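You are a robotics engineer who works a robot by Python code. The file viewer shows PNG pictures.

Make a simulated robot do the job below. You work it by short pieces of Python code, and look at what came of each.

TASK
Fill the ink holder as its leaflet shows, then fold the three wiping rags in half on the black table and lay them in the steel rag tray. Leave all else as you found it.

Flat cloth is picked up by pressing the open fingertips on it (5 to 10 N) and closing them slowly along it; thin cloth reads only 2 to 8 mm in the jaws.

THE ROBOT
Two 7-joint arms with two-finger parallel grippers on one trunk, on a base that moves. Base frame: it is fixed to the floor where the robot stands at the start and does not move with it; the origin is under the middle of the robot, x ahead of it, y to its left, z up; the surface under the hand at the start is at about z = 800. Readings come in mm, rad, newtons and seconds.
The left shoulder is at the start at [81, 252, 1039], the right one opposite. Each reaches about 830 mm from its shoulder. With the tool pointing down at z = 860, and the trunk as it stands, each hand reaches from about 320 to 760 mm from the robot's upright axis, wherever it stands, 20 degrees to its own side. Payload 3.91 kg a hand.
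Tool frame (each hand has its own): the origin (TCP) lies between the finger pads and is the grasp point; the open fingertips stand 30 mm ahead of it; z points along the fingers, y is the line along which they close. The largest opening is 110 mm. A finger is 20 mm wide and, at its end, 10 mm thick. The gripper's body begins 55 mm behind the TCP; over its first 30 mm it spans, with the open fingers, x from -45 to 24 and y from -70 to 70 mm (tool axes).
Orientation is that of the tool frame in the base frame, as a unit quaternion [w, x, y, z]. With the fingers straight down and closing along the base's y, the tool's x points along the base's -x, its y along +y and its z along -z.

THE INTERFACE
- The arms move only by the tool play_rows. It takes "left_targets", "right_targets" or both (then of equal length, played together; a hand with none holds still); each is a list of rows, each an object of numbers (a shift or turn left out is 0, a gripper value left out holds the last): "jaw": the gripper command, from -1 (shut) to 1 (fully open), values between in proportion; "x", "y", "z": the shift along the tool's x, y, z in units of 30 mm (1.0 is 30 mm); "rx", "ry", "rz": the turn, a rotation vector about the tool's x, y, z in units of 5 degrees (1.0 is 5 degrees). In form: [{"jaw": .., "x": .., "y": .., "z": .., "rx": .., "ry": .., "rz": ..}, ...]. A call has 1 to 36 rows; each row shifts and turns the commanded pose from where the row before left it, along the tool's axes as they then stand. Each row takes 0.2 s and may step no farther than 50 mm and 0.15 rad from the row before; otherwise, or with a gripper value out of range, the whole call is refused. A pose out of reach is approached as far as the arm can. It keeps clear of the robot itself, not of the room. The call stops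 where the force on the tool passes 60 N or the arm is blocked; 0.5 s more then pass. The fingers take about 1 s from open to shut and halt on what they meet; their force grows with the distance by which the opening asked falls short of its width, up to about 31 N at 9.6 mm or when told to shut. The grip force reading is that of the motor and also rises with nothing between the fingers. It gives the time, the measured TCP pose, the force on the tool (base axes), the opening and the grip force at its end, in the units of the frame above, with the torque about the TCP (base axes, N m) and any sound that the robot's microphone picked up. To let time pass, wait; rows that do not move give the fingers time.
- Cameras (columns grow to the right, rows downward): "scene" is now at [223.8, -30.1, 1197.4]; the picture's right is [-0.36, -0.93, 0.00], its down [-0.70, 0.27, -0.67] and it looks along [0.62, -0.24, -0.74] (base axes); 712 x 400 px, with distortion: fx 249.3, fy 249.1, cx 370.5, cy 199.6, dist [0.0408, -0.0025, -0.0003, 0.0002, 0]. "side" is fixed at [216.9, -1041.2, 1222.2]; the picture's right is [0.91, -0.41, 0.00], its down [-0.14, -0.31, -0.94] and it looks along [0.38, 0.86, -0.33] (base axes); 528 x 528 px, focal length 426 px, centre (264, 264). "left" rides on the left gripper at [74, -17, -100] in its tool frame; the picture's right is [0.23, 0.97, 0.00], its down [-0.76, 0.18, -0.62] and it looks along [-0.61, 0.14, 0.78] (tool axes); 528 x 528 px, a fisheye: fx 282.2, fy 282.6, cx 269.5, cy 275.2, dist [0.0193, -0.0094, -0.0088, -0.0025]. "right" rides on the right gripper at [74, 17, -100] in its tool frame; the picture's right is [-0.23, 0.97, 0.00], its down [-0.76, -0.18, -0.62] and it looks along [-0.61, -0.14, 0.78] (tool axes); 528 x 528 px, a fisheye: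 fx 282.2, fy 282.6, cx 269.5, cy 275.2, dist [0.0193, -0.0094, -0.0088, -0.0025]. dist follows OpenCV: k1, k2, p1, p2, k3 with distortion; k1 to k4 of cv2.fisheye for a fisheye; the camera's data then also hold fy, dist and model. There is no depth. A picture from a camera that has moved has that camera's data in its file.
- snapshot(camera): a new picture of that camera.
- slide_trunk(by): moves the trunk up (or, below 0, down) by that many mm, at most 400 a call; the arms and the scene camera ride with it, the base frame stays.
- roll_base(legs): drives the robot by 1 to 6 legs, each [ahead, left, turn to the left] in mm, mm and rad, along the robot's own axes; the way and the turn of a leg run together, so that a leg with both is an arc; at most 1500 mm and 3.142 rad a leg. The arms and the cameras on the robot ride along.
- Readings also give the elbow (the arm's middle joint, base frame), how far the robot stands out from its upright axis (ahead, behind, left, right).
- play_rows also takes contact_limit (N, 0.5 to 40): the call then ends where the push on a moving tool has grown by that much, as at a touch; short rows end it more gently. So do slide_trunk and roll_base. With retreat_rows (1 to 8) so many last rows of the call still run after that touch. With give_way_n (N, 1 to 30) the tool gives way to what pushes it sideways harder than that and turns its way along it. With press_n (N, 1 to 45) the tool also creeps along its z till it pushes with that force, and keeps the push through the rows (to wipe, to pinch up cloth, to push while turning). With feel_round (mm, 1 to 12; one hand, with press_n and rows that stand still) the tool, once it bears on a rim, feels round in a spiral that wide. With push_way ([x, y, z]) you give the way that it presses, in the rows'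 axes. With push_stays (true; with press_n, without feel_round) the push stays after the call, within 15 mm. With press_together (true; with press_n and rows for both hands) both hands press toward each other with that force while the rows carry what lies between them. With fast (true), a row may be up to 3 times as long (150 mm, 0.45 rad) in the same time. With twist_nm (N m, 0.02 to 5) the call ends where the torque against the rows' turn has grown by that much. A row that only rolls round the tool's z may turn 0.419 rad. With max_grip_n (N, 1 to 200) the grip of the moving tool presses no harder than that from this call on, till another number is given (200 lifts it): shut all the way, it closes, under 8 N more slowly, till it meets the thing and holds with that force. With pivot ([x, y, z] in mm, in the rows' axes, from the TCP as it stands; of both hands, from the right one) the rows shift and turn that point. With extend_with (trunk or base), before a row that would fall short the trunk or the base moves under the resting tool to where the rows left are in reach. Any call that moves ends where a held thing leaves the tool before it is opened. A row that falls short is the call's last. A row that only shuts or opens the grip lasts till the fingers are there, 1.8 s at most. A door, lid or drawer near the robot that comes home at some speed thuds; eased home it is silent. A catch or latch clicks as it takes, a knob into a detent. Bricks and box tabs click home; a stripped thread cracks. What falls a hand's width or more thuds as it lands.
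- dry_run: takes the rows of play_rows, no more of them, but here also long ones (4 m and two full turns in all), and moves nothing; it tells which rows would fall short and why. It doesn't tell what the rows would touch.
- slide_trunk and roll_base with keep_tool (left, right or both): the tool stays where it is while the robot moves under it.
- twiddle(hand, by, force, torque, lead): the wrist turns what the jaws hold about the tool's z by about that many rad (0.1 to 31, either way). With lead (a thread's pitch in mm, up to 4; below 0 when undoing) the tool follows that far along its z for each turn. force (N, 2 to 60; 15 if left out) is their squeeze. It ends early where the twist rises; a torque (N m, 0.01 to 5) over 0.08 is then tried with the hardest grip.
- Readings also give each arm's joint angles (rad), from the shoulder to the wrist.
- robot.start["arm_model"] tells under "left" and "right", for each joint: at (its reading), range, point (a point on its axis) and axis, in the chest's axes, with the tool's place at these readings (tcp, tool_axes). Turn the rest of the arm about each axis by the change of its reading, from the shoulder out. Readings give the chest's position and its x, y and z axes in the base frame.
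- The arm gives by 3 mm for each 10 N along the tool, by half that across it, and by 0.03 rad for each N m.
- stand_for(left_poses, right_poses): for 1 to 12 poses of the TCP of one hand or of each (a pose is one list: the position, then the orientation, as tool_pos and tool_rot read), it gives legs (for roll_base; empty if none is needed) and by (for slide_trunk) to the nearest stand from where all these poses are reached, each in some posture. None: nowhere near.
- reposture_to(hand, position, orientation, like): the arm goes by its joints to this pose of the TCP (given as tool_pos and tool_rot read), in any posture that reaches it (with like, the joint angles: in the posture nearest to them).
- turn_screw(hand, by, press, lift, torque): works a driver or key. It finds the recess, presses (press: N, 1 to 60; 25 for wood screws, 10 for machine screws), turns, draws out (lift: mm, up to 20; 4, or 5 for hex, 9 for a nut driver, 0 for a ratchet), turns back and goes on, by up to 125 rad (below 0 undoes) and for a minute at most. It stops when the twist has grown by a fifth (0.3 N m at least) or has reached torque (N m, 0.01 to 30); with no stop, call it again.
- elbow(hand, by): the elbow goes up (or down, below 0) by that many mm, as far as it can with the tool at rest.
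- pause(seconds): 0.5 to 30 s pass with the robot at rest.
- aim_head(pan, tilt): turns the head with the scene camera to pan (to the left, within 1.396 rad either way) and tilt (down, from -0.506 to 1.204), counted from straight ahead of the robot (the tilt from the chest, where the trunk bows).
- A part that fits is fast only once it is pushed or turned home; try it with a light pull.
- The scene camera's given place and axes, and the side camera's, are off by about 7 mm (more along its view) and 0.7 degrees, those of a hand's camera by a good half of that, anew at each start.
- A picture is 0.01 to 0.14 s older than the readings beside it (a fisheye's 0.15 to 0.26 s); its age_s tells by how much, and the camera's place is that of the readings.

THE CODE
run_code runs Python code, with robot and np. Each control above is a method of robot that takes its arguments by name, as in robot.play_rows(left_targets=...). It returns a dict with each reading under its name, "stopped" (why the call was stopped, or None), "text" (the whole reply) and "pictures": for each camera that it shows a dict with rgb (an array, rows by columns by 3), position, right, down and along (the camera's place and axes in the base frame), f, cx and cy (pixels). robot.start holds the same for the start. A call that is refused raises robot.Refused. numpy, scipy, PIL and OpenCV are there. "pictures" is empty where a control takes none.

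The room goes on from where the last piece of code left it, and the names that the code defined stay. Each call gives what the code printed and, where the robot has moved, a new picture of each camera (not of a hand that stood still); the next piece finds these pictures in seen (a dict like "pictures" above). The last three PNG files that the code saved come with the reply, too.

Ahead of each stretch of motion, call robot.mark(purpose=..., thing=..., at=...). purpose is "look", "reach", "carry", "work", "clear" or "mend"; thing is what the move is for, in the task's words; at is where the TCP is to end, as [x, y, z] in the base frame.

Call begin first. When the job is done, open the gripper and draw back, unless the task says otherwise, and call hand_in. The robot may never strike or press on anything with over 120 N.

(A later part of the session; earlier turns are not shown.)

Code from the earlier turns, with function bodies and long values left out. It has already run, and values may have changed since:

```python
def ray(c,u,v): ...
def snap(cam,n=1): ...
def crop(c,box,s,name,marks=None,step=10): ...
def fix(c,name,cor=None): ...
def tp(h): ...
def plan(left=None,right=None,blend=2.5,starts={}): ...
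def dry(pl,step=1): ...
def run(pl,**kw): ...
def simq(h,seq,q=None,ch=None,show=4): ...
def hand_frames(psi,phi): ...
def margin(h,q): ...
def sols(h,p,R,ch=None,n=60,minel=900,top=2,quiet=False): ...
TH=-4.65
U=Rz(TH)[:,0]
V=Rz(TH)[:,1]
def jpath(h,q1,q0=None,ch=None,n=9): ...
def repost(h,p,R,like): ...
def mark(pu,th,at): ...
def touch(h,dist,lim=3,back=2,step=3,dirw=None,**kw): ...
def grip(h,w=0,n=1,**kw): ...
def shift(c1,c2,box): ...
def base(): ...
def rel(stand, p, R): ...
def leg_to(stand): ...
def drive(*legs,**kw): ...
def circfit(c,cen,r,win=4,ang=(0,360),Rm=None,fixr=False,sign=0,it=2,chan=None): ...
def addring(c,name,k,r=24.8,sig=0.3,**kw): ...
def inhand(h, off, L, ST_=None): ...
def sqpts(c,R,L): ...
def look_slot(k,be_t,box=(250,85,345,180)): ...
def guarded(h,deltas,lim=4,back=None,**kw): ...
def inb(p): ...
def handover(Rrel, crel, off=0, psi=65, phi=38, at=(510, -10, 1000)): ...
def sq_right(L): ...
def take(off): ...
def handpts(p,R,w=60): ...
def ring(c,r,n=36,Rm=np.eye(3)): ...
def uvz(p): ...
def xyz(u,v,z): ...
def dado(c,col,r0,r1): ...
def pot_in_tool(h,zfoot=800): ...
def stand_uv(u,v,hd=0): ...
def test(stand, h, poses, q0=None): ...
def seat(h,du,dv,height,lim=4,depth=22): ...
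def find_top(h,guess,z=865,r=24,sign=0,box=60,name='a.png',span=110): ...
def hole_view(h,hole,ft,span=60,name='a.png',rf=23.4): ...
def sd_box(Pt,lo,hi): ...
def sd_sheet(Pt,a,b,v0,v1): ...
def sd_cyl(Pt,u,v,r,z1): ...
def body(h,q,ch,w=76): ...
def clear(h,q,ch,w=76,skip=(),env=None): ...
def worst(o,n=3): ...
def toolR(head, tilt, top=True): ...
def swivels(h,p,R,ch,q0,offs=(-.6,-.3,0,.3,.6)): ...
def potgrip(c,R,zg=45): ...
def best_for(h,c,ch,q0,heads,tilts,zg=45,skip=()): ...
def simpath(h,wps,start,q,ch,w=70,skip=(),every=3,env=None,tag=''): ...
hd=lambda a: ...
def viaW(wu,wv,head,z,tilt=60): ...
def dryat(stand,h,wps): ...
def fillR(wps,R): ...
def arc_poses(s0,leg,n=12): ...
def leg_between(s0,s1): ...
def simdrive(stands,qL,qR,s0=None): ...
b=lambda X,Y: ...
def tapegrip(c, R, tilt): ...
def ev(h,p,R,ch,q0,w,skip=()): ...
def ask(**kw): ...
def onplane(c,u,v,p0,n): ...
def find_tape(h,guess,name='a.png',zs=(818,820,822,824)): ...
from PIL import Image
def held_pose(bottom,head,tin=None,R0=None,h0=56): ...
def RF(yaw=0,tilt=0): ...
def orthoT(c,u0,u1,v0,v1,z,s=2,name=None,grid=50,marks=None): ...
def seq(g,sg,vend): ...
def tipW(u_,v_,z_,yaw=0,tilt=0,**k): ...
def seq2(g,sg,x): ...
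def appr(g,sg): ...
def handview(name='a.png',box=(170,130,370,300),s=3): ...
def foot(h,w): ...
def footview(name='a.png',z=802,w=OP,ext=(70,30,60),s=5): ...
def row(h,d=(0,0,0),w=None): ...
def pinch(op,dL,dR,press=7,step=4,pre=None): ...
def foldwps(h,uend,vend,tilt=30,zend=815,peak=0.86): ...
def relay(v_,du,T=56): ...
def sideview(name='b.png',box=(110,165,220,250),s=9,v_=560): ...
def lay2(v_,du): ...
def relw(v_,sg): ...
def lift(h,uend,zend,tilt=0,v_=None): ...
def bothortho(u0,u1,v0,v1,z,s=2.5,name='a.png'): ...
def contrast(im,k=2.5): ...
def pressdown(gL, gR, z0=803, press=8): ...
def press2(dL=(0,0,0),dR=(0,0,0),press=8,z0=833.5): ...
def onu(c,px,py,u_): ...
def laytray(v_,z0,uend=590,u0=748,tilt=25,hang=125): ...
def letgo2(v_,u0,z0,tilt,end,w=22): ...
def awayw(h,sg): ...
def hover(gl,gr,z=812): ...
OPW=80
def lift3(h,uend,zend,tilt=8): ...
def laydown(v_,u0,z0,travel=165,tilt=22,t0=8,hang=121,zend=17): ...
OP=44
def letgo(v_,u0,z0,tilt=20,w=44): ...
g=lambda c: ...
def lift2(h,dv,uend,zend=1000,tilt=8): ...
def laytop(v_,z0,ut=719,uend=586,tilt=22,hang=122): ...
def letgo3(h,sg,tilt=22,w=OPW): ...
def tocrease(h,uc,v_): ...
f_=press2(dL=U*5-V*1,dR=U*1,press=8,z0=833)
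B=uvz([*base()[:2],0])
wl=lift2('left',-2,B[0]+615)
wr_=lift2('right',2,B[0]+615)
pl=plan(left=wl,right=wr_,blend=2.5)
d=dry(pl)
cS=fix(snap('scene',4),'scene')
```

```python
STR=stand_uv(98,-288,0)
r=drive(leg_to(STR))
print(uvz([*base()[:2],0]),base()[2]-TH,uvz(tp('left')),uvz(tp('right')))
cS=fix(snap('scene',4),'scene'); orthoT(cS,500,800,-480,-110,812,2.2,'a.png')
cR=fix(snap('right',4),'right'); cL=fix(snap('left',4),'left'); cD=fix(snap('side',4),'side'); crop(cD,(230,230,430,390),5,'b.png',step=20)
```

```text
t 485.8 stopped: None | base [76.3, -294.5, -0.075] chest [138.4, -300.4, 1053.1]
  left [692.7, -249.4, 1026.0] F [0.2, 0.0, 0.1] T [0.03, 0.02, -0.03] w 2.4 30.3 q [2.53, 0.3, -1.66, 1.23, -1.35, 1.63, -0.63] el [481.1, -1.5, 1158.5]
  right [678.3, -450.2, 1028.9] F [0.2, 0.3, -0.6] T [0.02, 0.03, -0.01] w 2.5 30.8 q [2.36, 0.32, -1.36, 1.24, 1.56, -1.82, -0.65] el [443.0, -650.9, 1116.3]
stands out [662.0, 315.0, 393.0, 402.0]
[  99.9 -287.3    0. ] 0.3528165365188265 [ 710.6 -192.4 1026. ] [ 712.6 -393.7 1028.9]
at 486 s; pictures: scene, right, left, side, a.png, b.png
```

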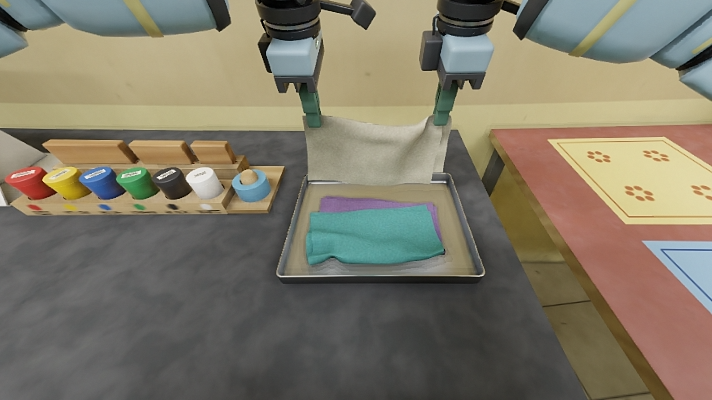

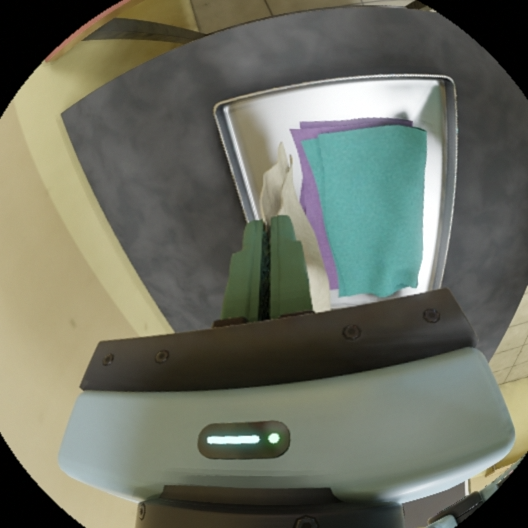

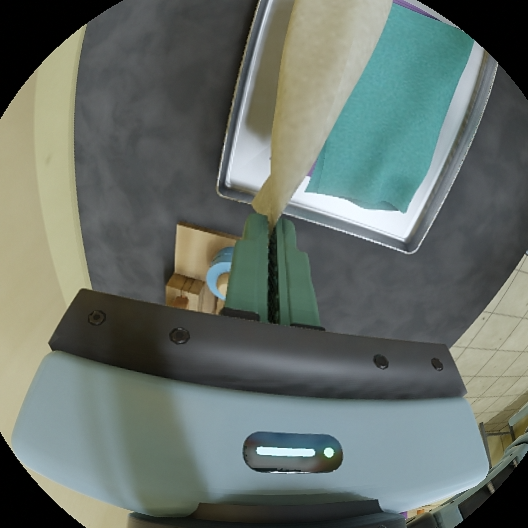

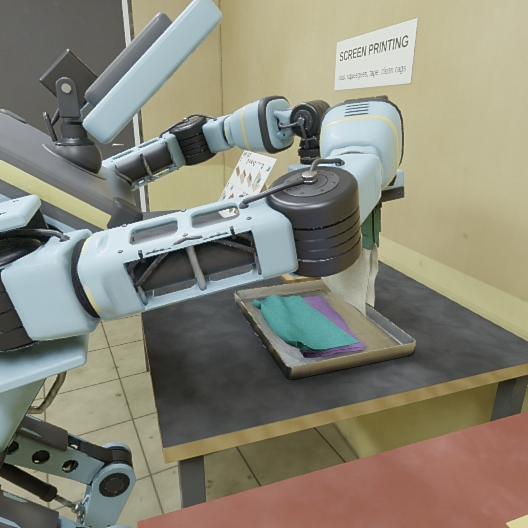

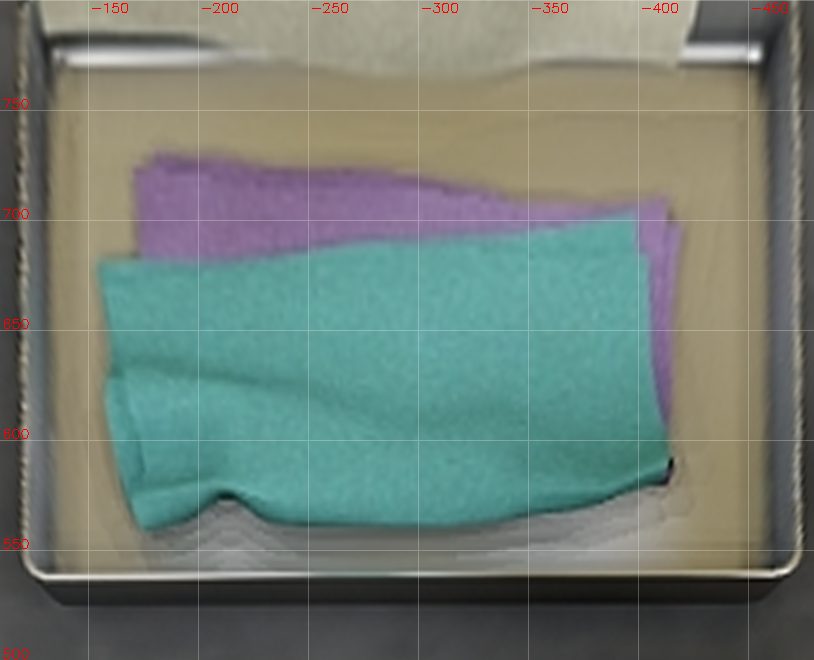

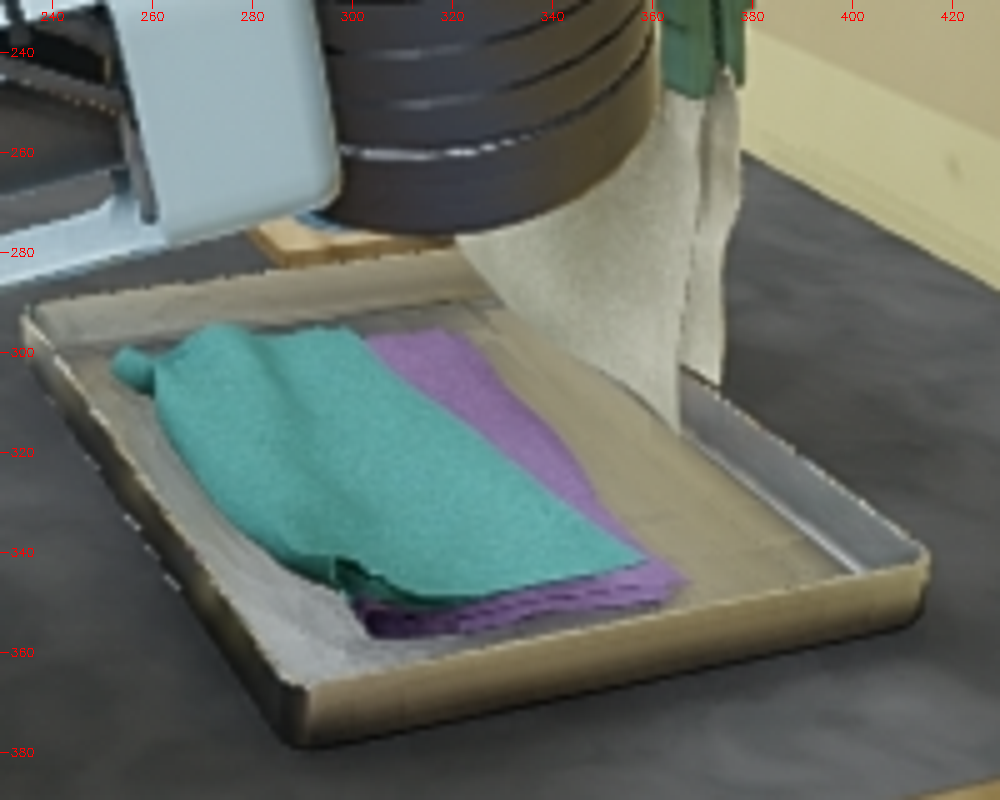

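```python
def onv(c,px,py,v_):
    d_=np.ravel(ray(c,px,py)); o=c['position']; return uvz(o+d_*(v_-o@V)/(d_@V))
for nm,px,vs in(('left hump',(275,294.5),(-165,-180,-200)),('left crease',(255,299),(-165,-175)),('right loop',(298,341.5),(-400,-410)),('purple loop',(302,351),(-412,)),('teal FL',(299,295),(-155,)),('purple FL',(317,295.5),(-180,)),('rim NR',(290,367),(-465,)),('rim NL',(235,292),(-130,))):
    print(nm,[onv(cD,*px,v_).round().tolist() for v_ in vs])
for px in((366,316),(374,306)): print(onv(cD,*px,-410).round())
def onu(c,px,py,u_):
    d_=np.ravel(ray(c,px,py)); o=c['position']; return uvz(o+d_*(u_-o@U)/(d_@U))
for px in((308,179),(380,184),(431,182),(442,171)): print(px,[onu(cS,*px,u_).round().tolist() for u_ in(705,720,735)])
```

```text
left hump [[621.0, -165.0, 820.0], [615.0, -180.0, 827.0], [608.0, -200.0, 837.0]]
left crease [[571.0, -165.0, 816.0], [568.0, -175.0, 820.0]]
right loop [[578.0, -400.0, 830.0], [574.0, -410.0, 837.0]]
purple loop [[582.0, -412.0, 817.0]]
teal FL [[687.0, -155.0, 806.0]]
purple FL [[723.0, -180.0, 810.0]]
rim NR [[536.0, -465.0, 826.0]]
rim NL [[533.0, -130.0, 824.0]]
[ 711. -410.  866.]
[ 726. -410.  884.]
(308, 179) [[705.0, -159.0, 882.0], [720.0, -154.0, 869.0], [735.0, -149.0, 857.0]]
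(380, 184) [[705.0, -300.0, 869.0], [720.0, -301.0, 855.0], [735.0, -301.0, 842.0]]
(431, 182) [[705.0, -400.0, 873.0], [720.0, -405.0, 860.0], [735.0, -410.0, 847.0]]
(442, 171) [[705.0, -416.0, 901.0], [720.0, -422.0, 889.0], [735.0, -427.0, 877.0]]
at 486 s; pictures: none, as the robot has not moved
```

```python
def laytop2(v_,ut=718,uend=590):
    P=[(ut+9,967,8,18),(ut,946,9,13),(ut-36,923,12,15),(ut-82,884,17,18),(uend,846,22,14)]
    return [tipW(u_,v_,z_,90,t_,v=s_) for u_,z_,t_,s_ in P]
wl=laytop2(-189); wr_=laytop2(-394)
pl=plan(left=wl,right=wr_,blend=2); d=dry(pl)
if 'short' not in d['text']:
    mark('carry','cream rag',wr_[-1]['p']); r=run(pl)
bothortho(540,790,-460,-130,813,2,'a.png')
```

```text
dry 17 rows: every row is in reach
t 490.1 stopped: None | base [76.3, -294.7, -0.075] chest [138.4, -300.3, 1053.3]
  left [560.8, -233.5, 874.8] F [-0.1, -1.0, -0.1] T [0.01, 0.07, 0.02] w 2.4 31.3 q [2.42, 0.54, -1.83, 2.13, -1.82, 1.35, 0.05] el [476.6, 72.8, 1116.0]
  right [544.5, -441.0, 870.6] F [-0.3, 0.3, -0.4] T [0.01, 0.02, 0.0] w 2.5 30.9 q [2.1, 0.59, -1.5, 2.15, 1.17, -1.62, -0.03] el [413.2, -736.0, 1031.0]
   ["left joints allow a turn about the tool's z of: [3.142, -3.142]", "right joints allow a turn about the tool's z of: [3.142, -3.142]"]
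  err left [-0.7  1.8  1. ] [0.22, 0.12, 0.15]
  err right [-0.4 -1.4 -3.2] [0.24, -0.2, -0.01]
at 490 s; pictures: scene, right, left, side, a.png
```

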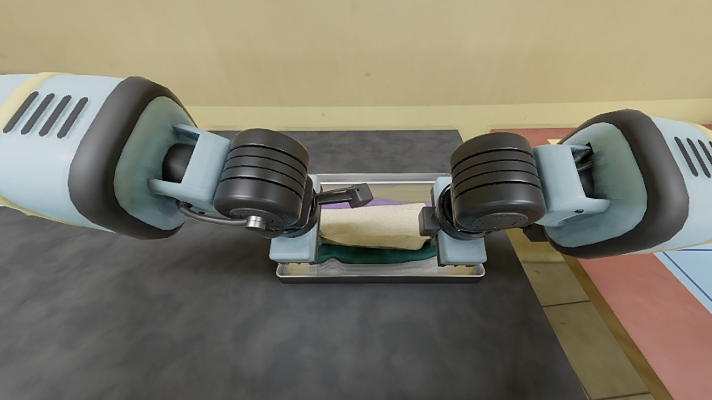

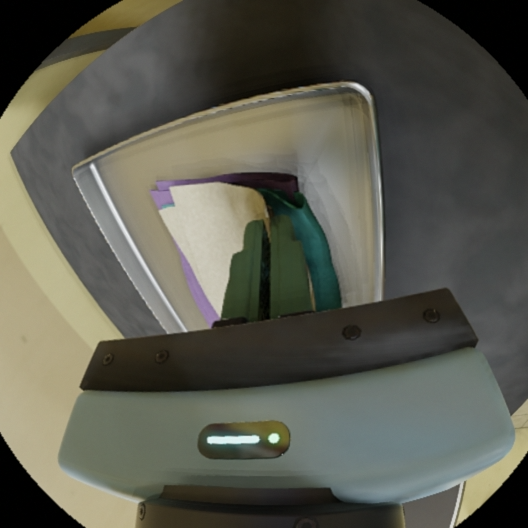

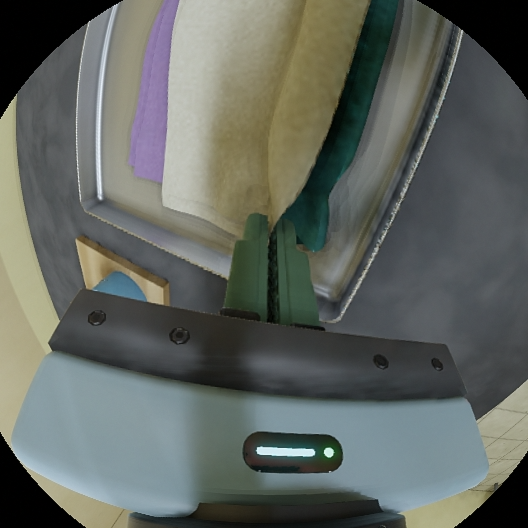

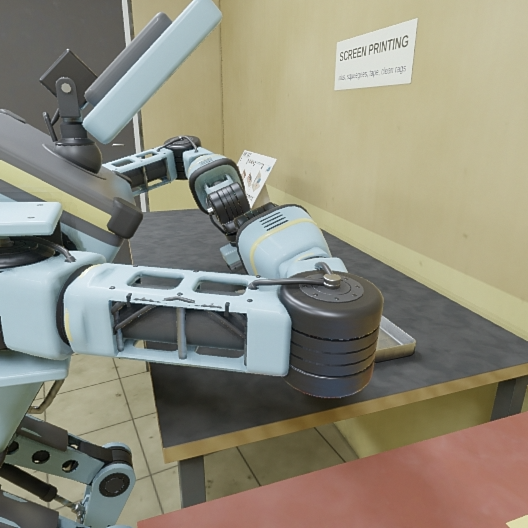

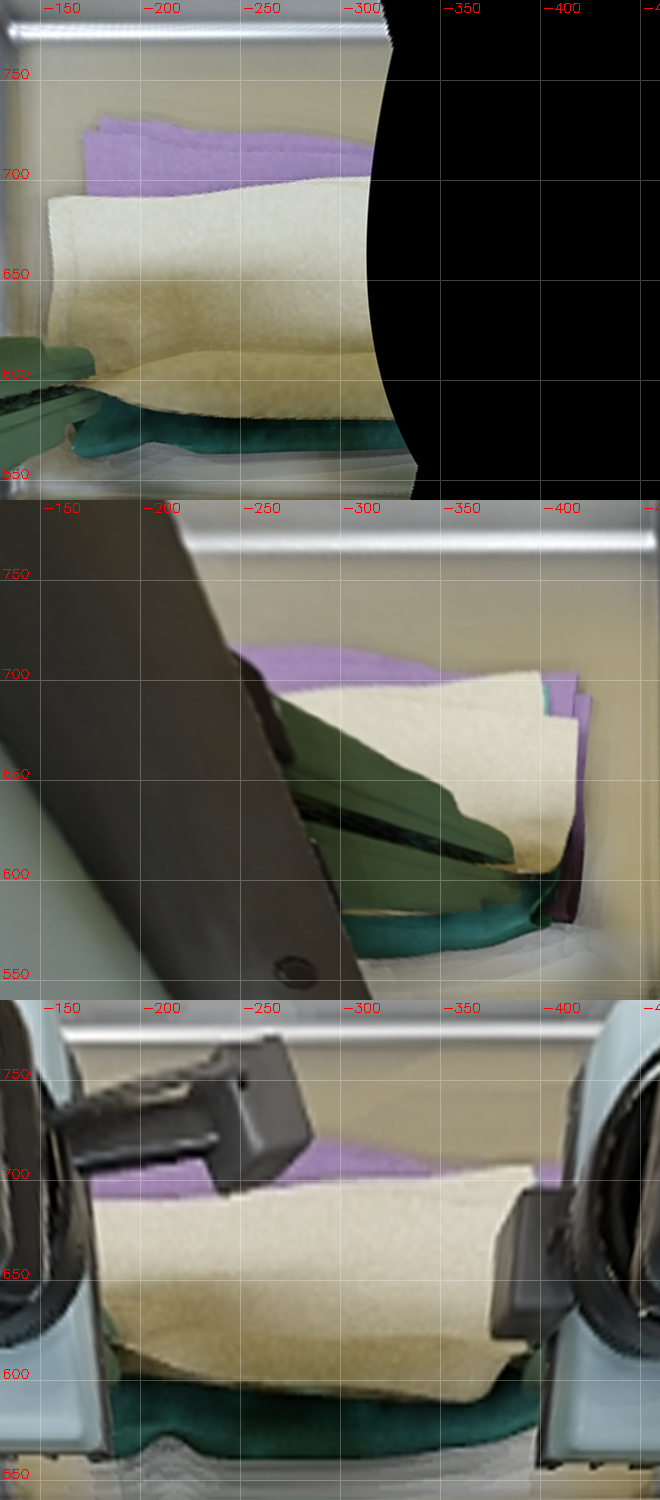

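```python
print(base(), tp('left'), tp('right'))
```

```text
(76.3, -294.7, np.float64(-4.297183463481174)) [ 560.8 -233.5  874.8] [ 544.5 -441.   870.6]
at 490 s; pictures: none, as the robot has not moved
```

```python
B=uvz([*base()[:2],0]); print(B, OPW)
wl=letgo3('left',1); wr_=letgo3('right',-1)
# end a little higher so that the hands stand clear
wl[-1]=tipW(B[0]+470,B[1]+135,930,90,0,w=OPW,v=22); wr_[-1]=tipW(B[0]+470,B[1]-135,930,90,0,w=OPW,v=22)
pl=plan(left=wl,right=wr_,blend=1.5); d=dry(pl)
bothortho(530,780,-460,-130,816,2,'a.png')
Image.fromarray(snap('scene',2)['rgb']).resize((1424,800)).save('b.png')
```

```text
[  99.9 -287.5    0. ] 80
dry 9 rows: every row is in reach
at 490 s; pictures: scene, side, a.png, b.png
```

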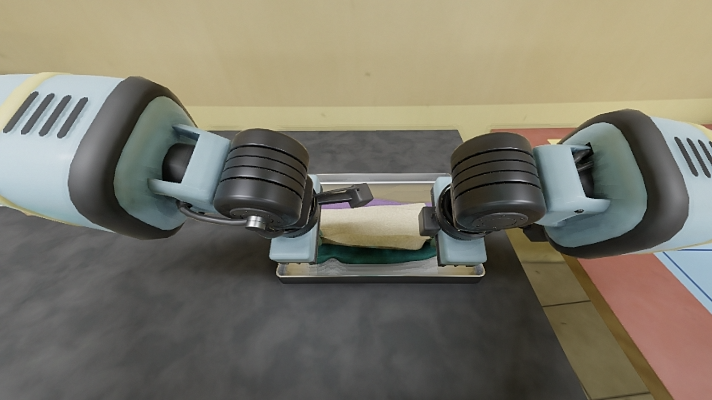

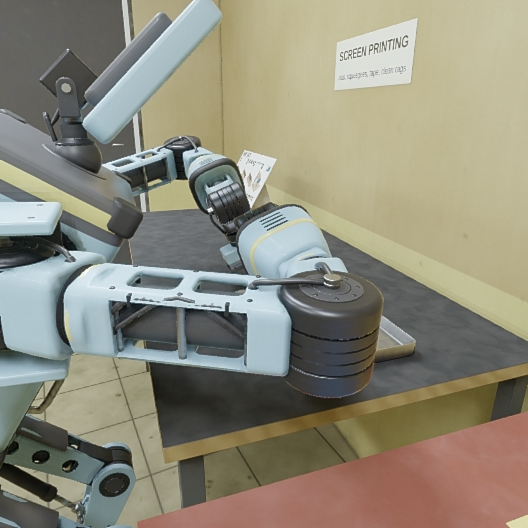

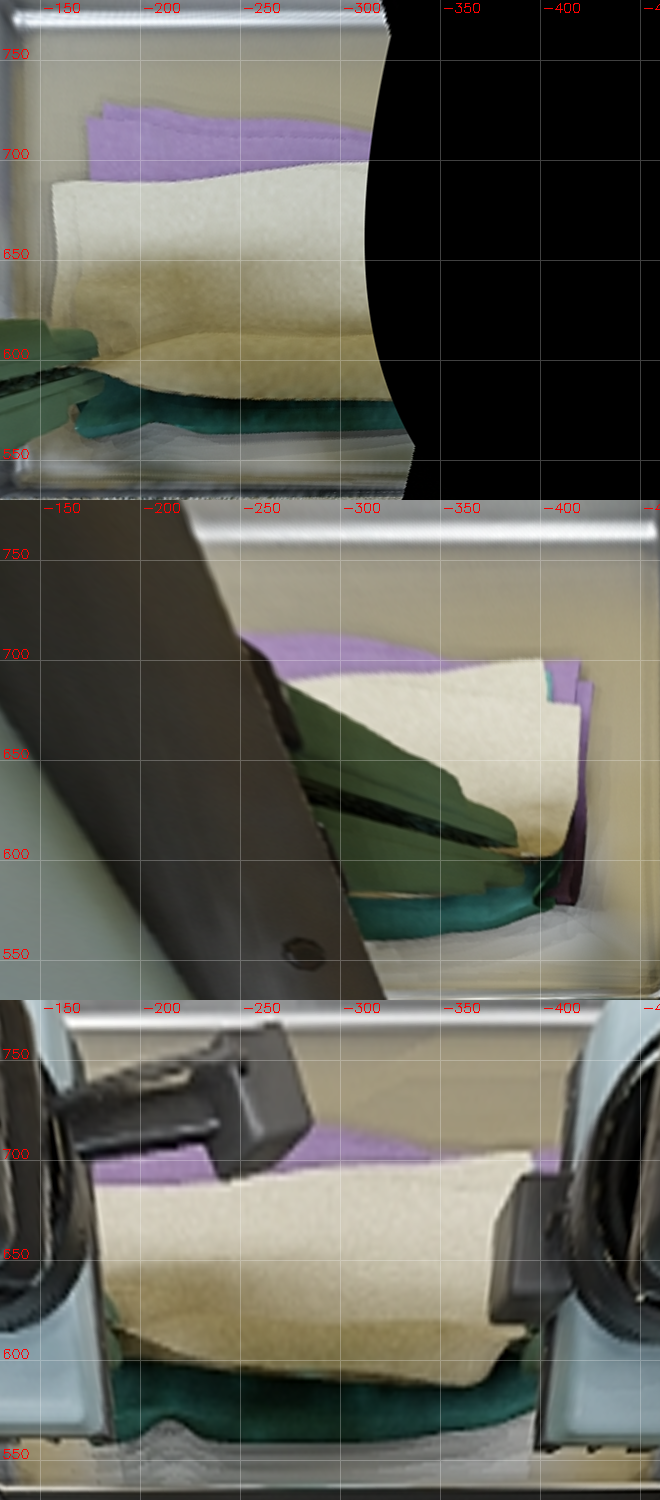

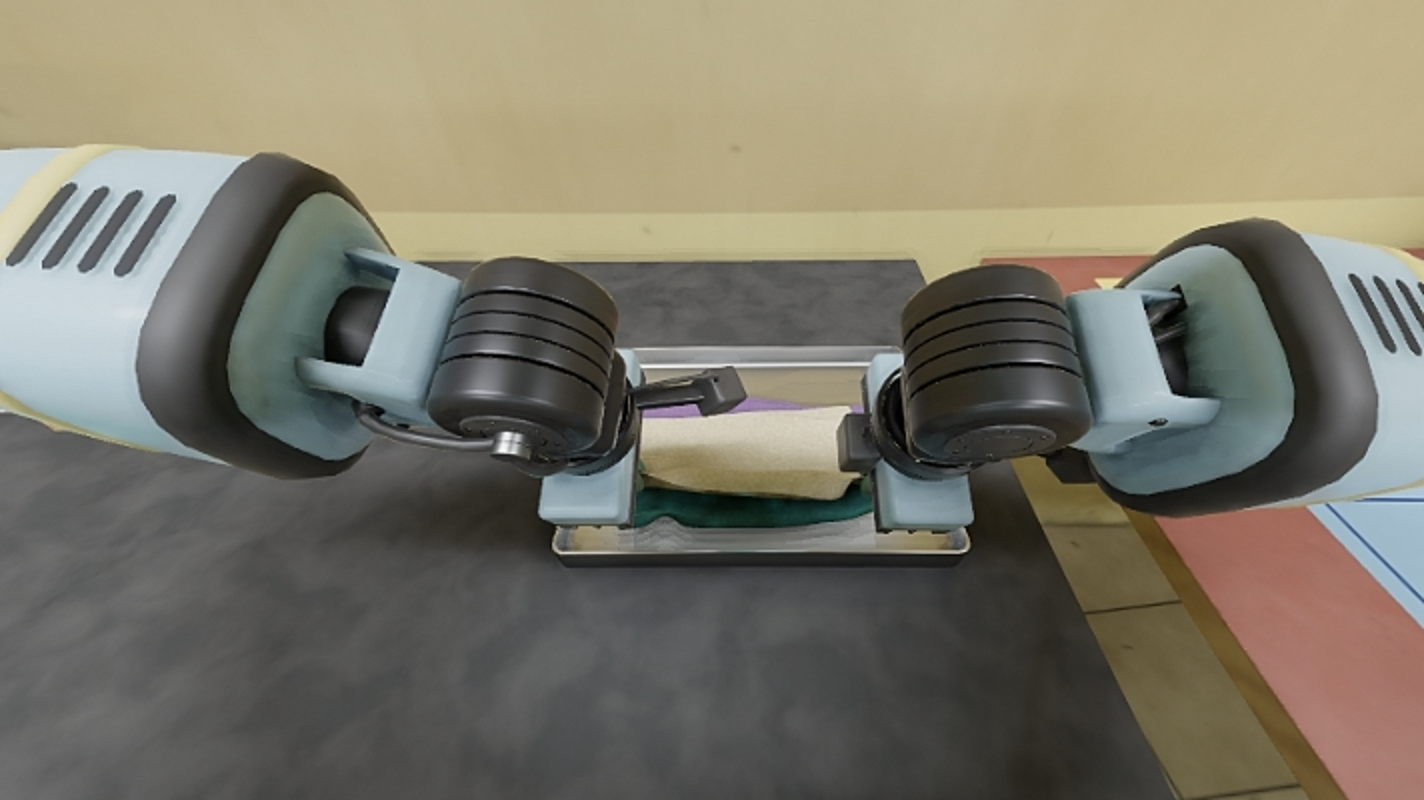

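```python
mark('clear','cream rag',pl['right'][-1][0])
r=run(pl)
bothortho(530,780,-460,-130,816,2,'a.png')
Image.fromarray(snap('scene',2)['rgb']).resize((1424,800)).save('b.png')
```

```text
t 492.7 stopped: None | base [76.3, -294.7, -0.075] chest [138.4, -300.3, 1053.5]
  left [556.7, -197.8, 959.4] F [1.2, -0.6, -0.1] T [0.01, -0.03, 0.01] w 80.3 0.0 q [2.5, 0.61, -1.67, 1.89, -1.27, 1.58, -0.31] el [458.5, 93.1, 1139.9]
  right [533.1, -466.4, 961.6] F [-0.2, 0.6, -0.4] T [-0.02, 0.0, 0.04] w 79.7 0.0 q [2.28, 0.6, -1.4, 1.89, 1.75, -1.77, -0.26] el [409.7, -740.9, 1084.3]
   ["left joints allow a turn about the tool's z of: [2.618, -3.491]", "right joints allow a turn about the tool's z of: [3.316, -2.618]"]
  err left [ 1.   0.4 -0.6] [-0.16, 0.01, 0.19]
  err right [-0.7  1.   1.6] [-0.16, 0.17, 0.19]
at 493 s; pictures: scene, right, left, side, a.png, b.png
```

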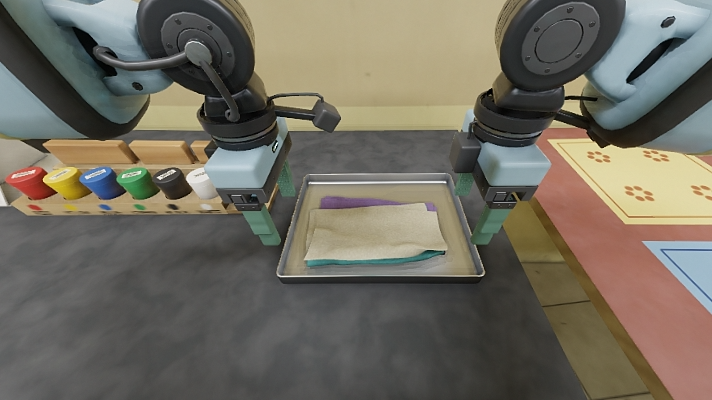

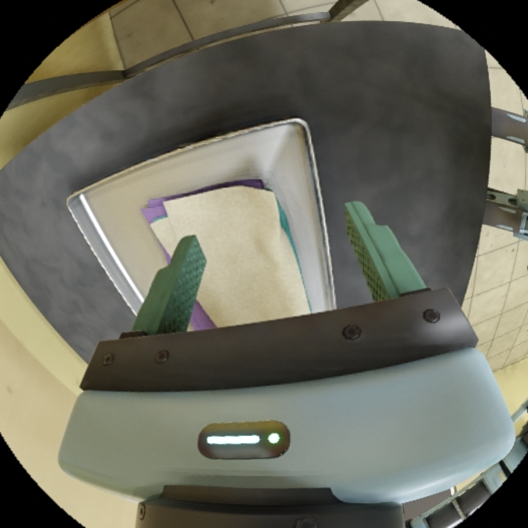

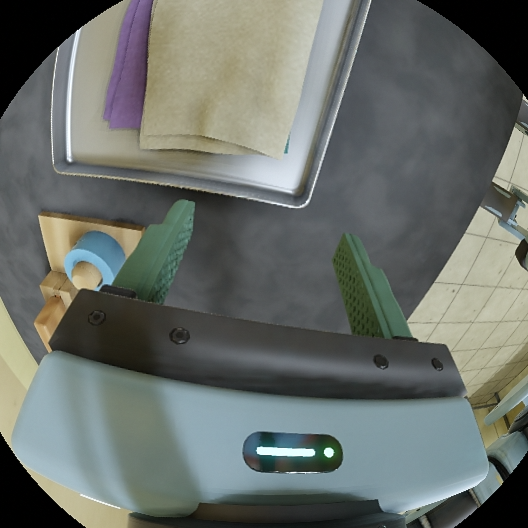

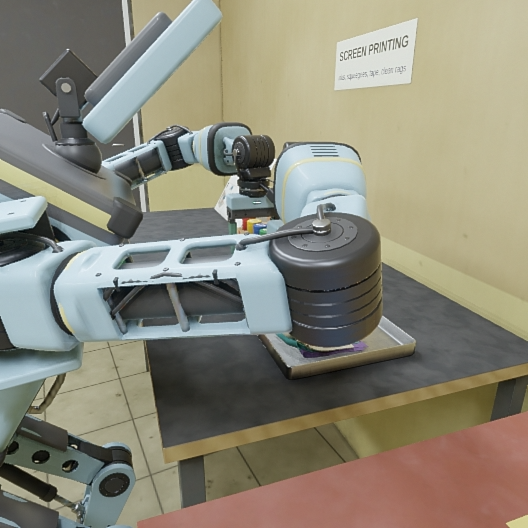

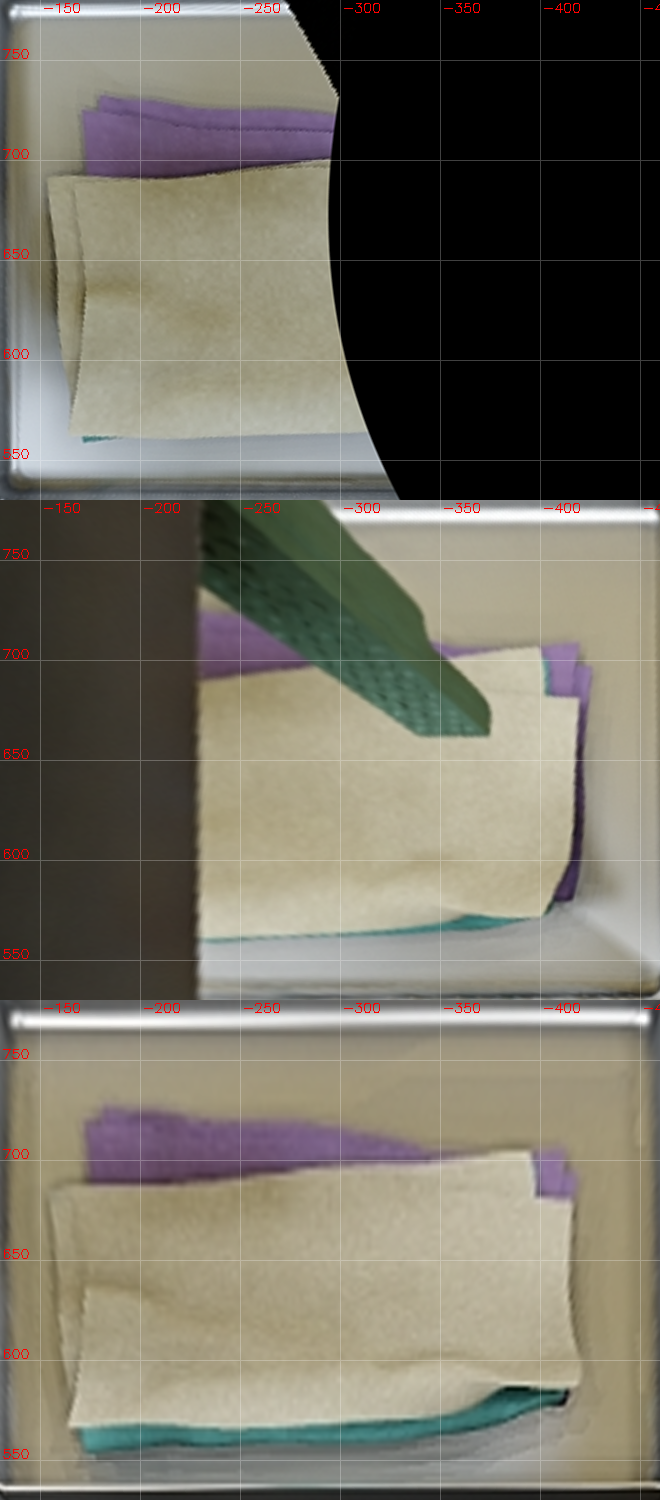

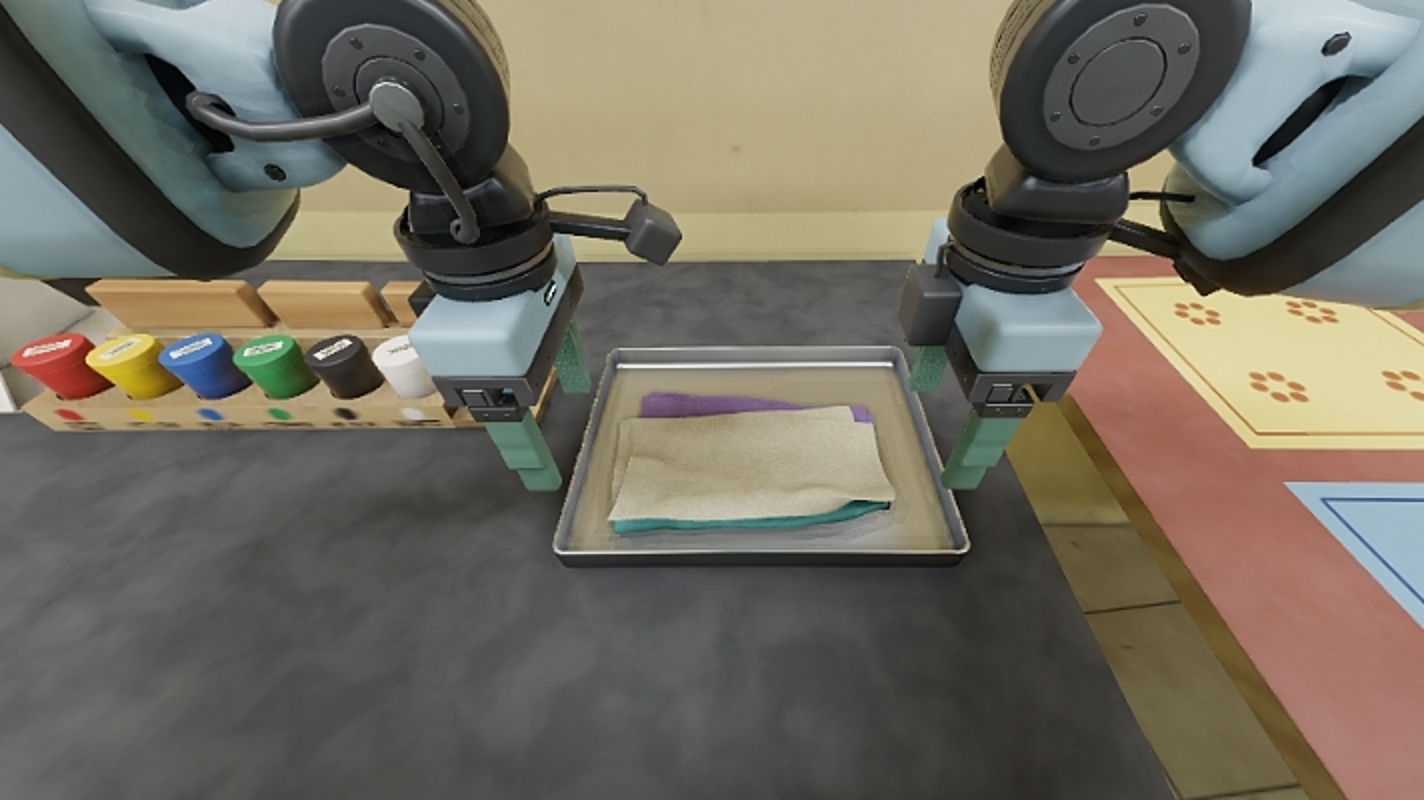

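```python
def big(cam,box,s,n=4):
    im=Image.fromarray(snap(cam,n)['rgb']).crop(box); return im.resize((im.width*s,im.height*s),Image.BICUBIC)
big('right',(120,160,330,340),5).save('a.png')
big('side',(255,310,425,390),7).save('b.png')
big('scene',(280,180,480,285),6).save('c.png')
```

```text
at 493 s; pictures: a.png, b.png, c.png
```

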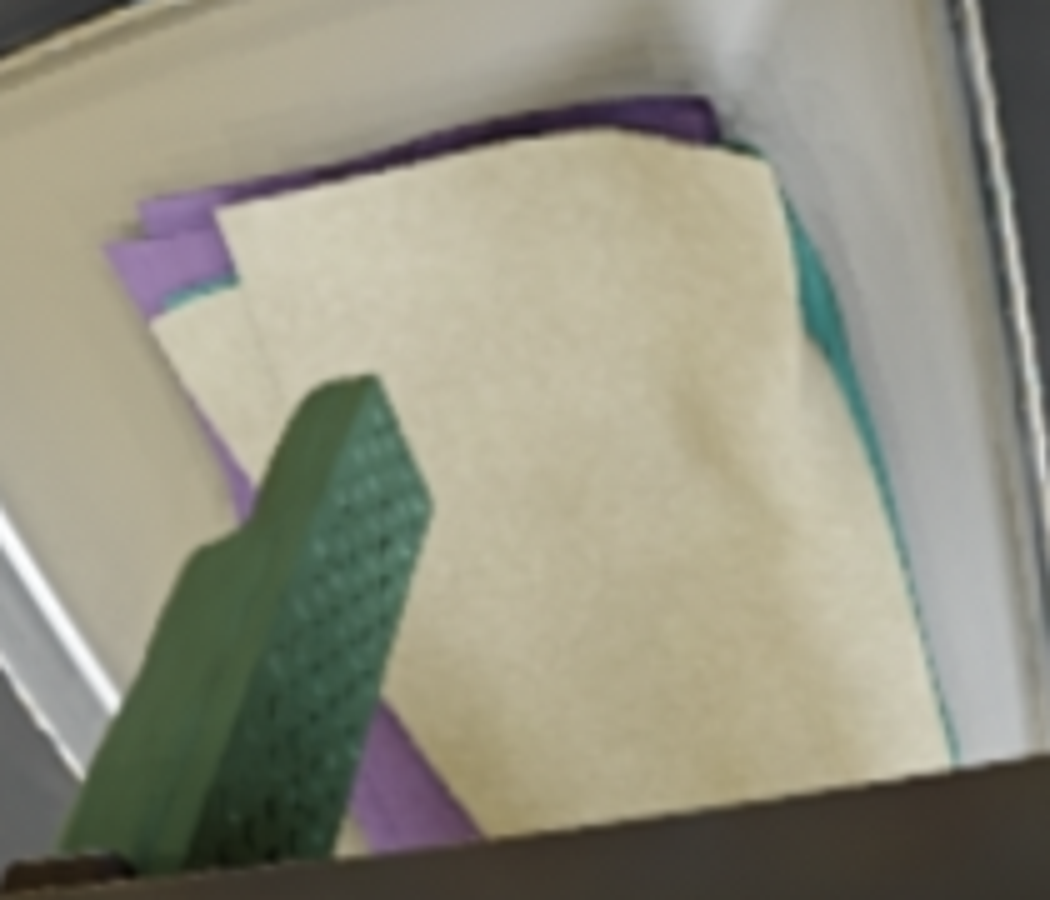

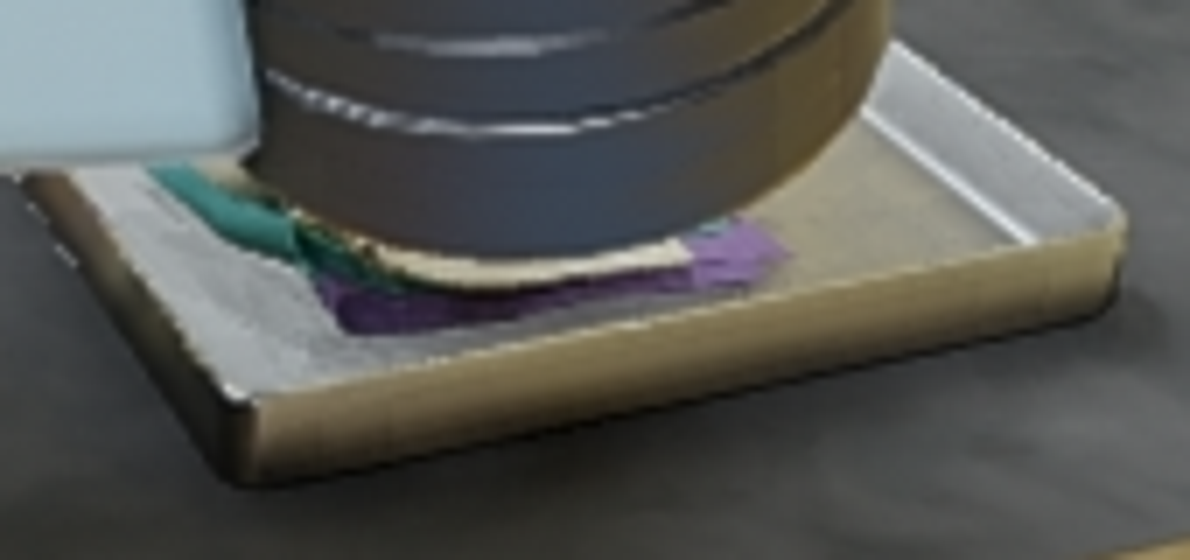

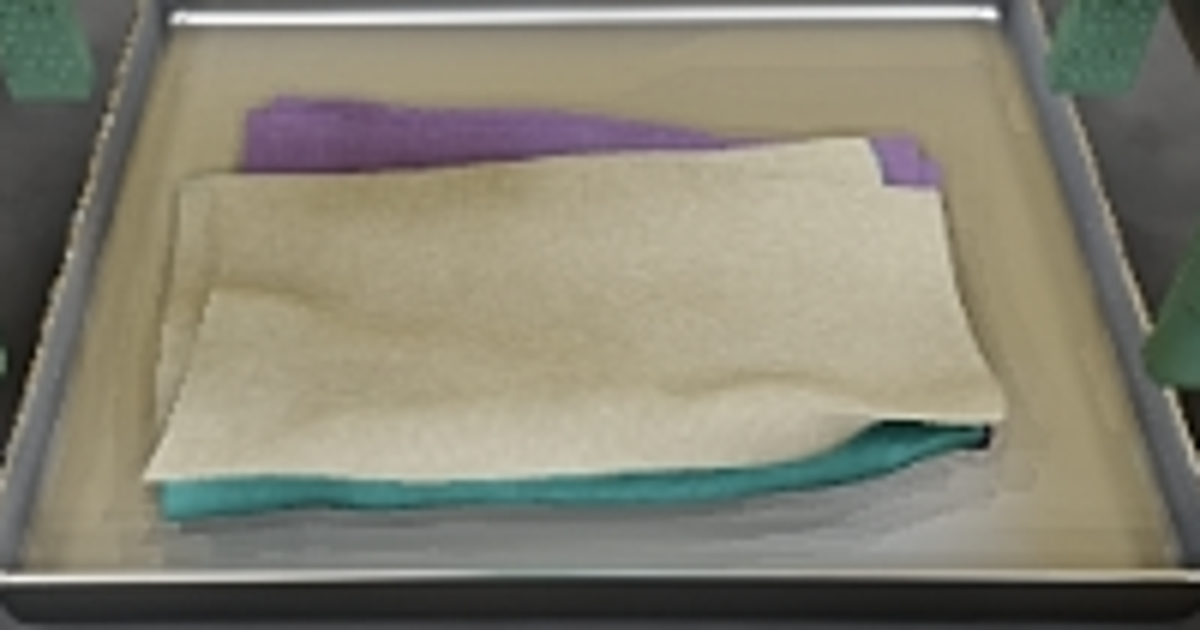

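Request:
hand_in()

```text
Handed in.
```

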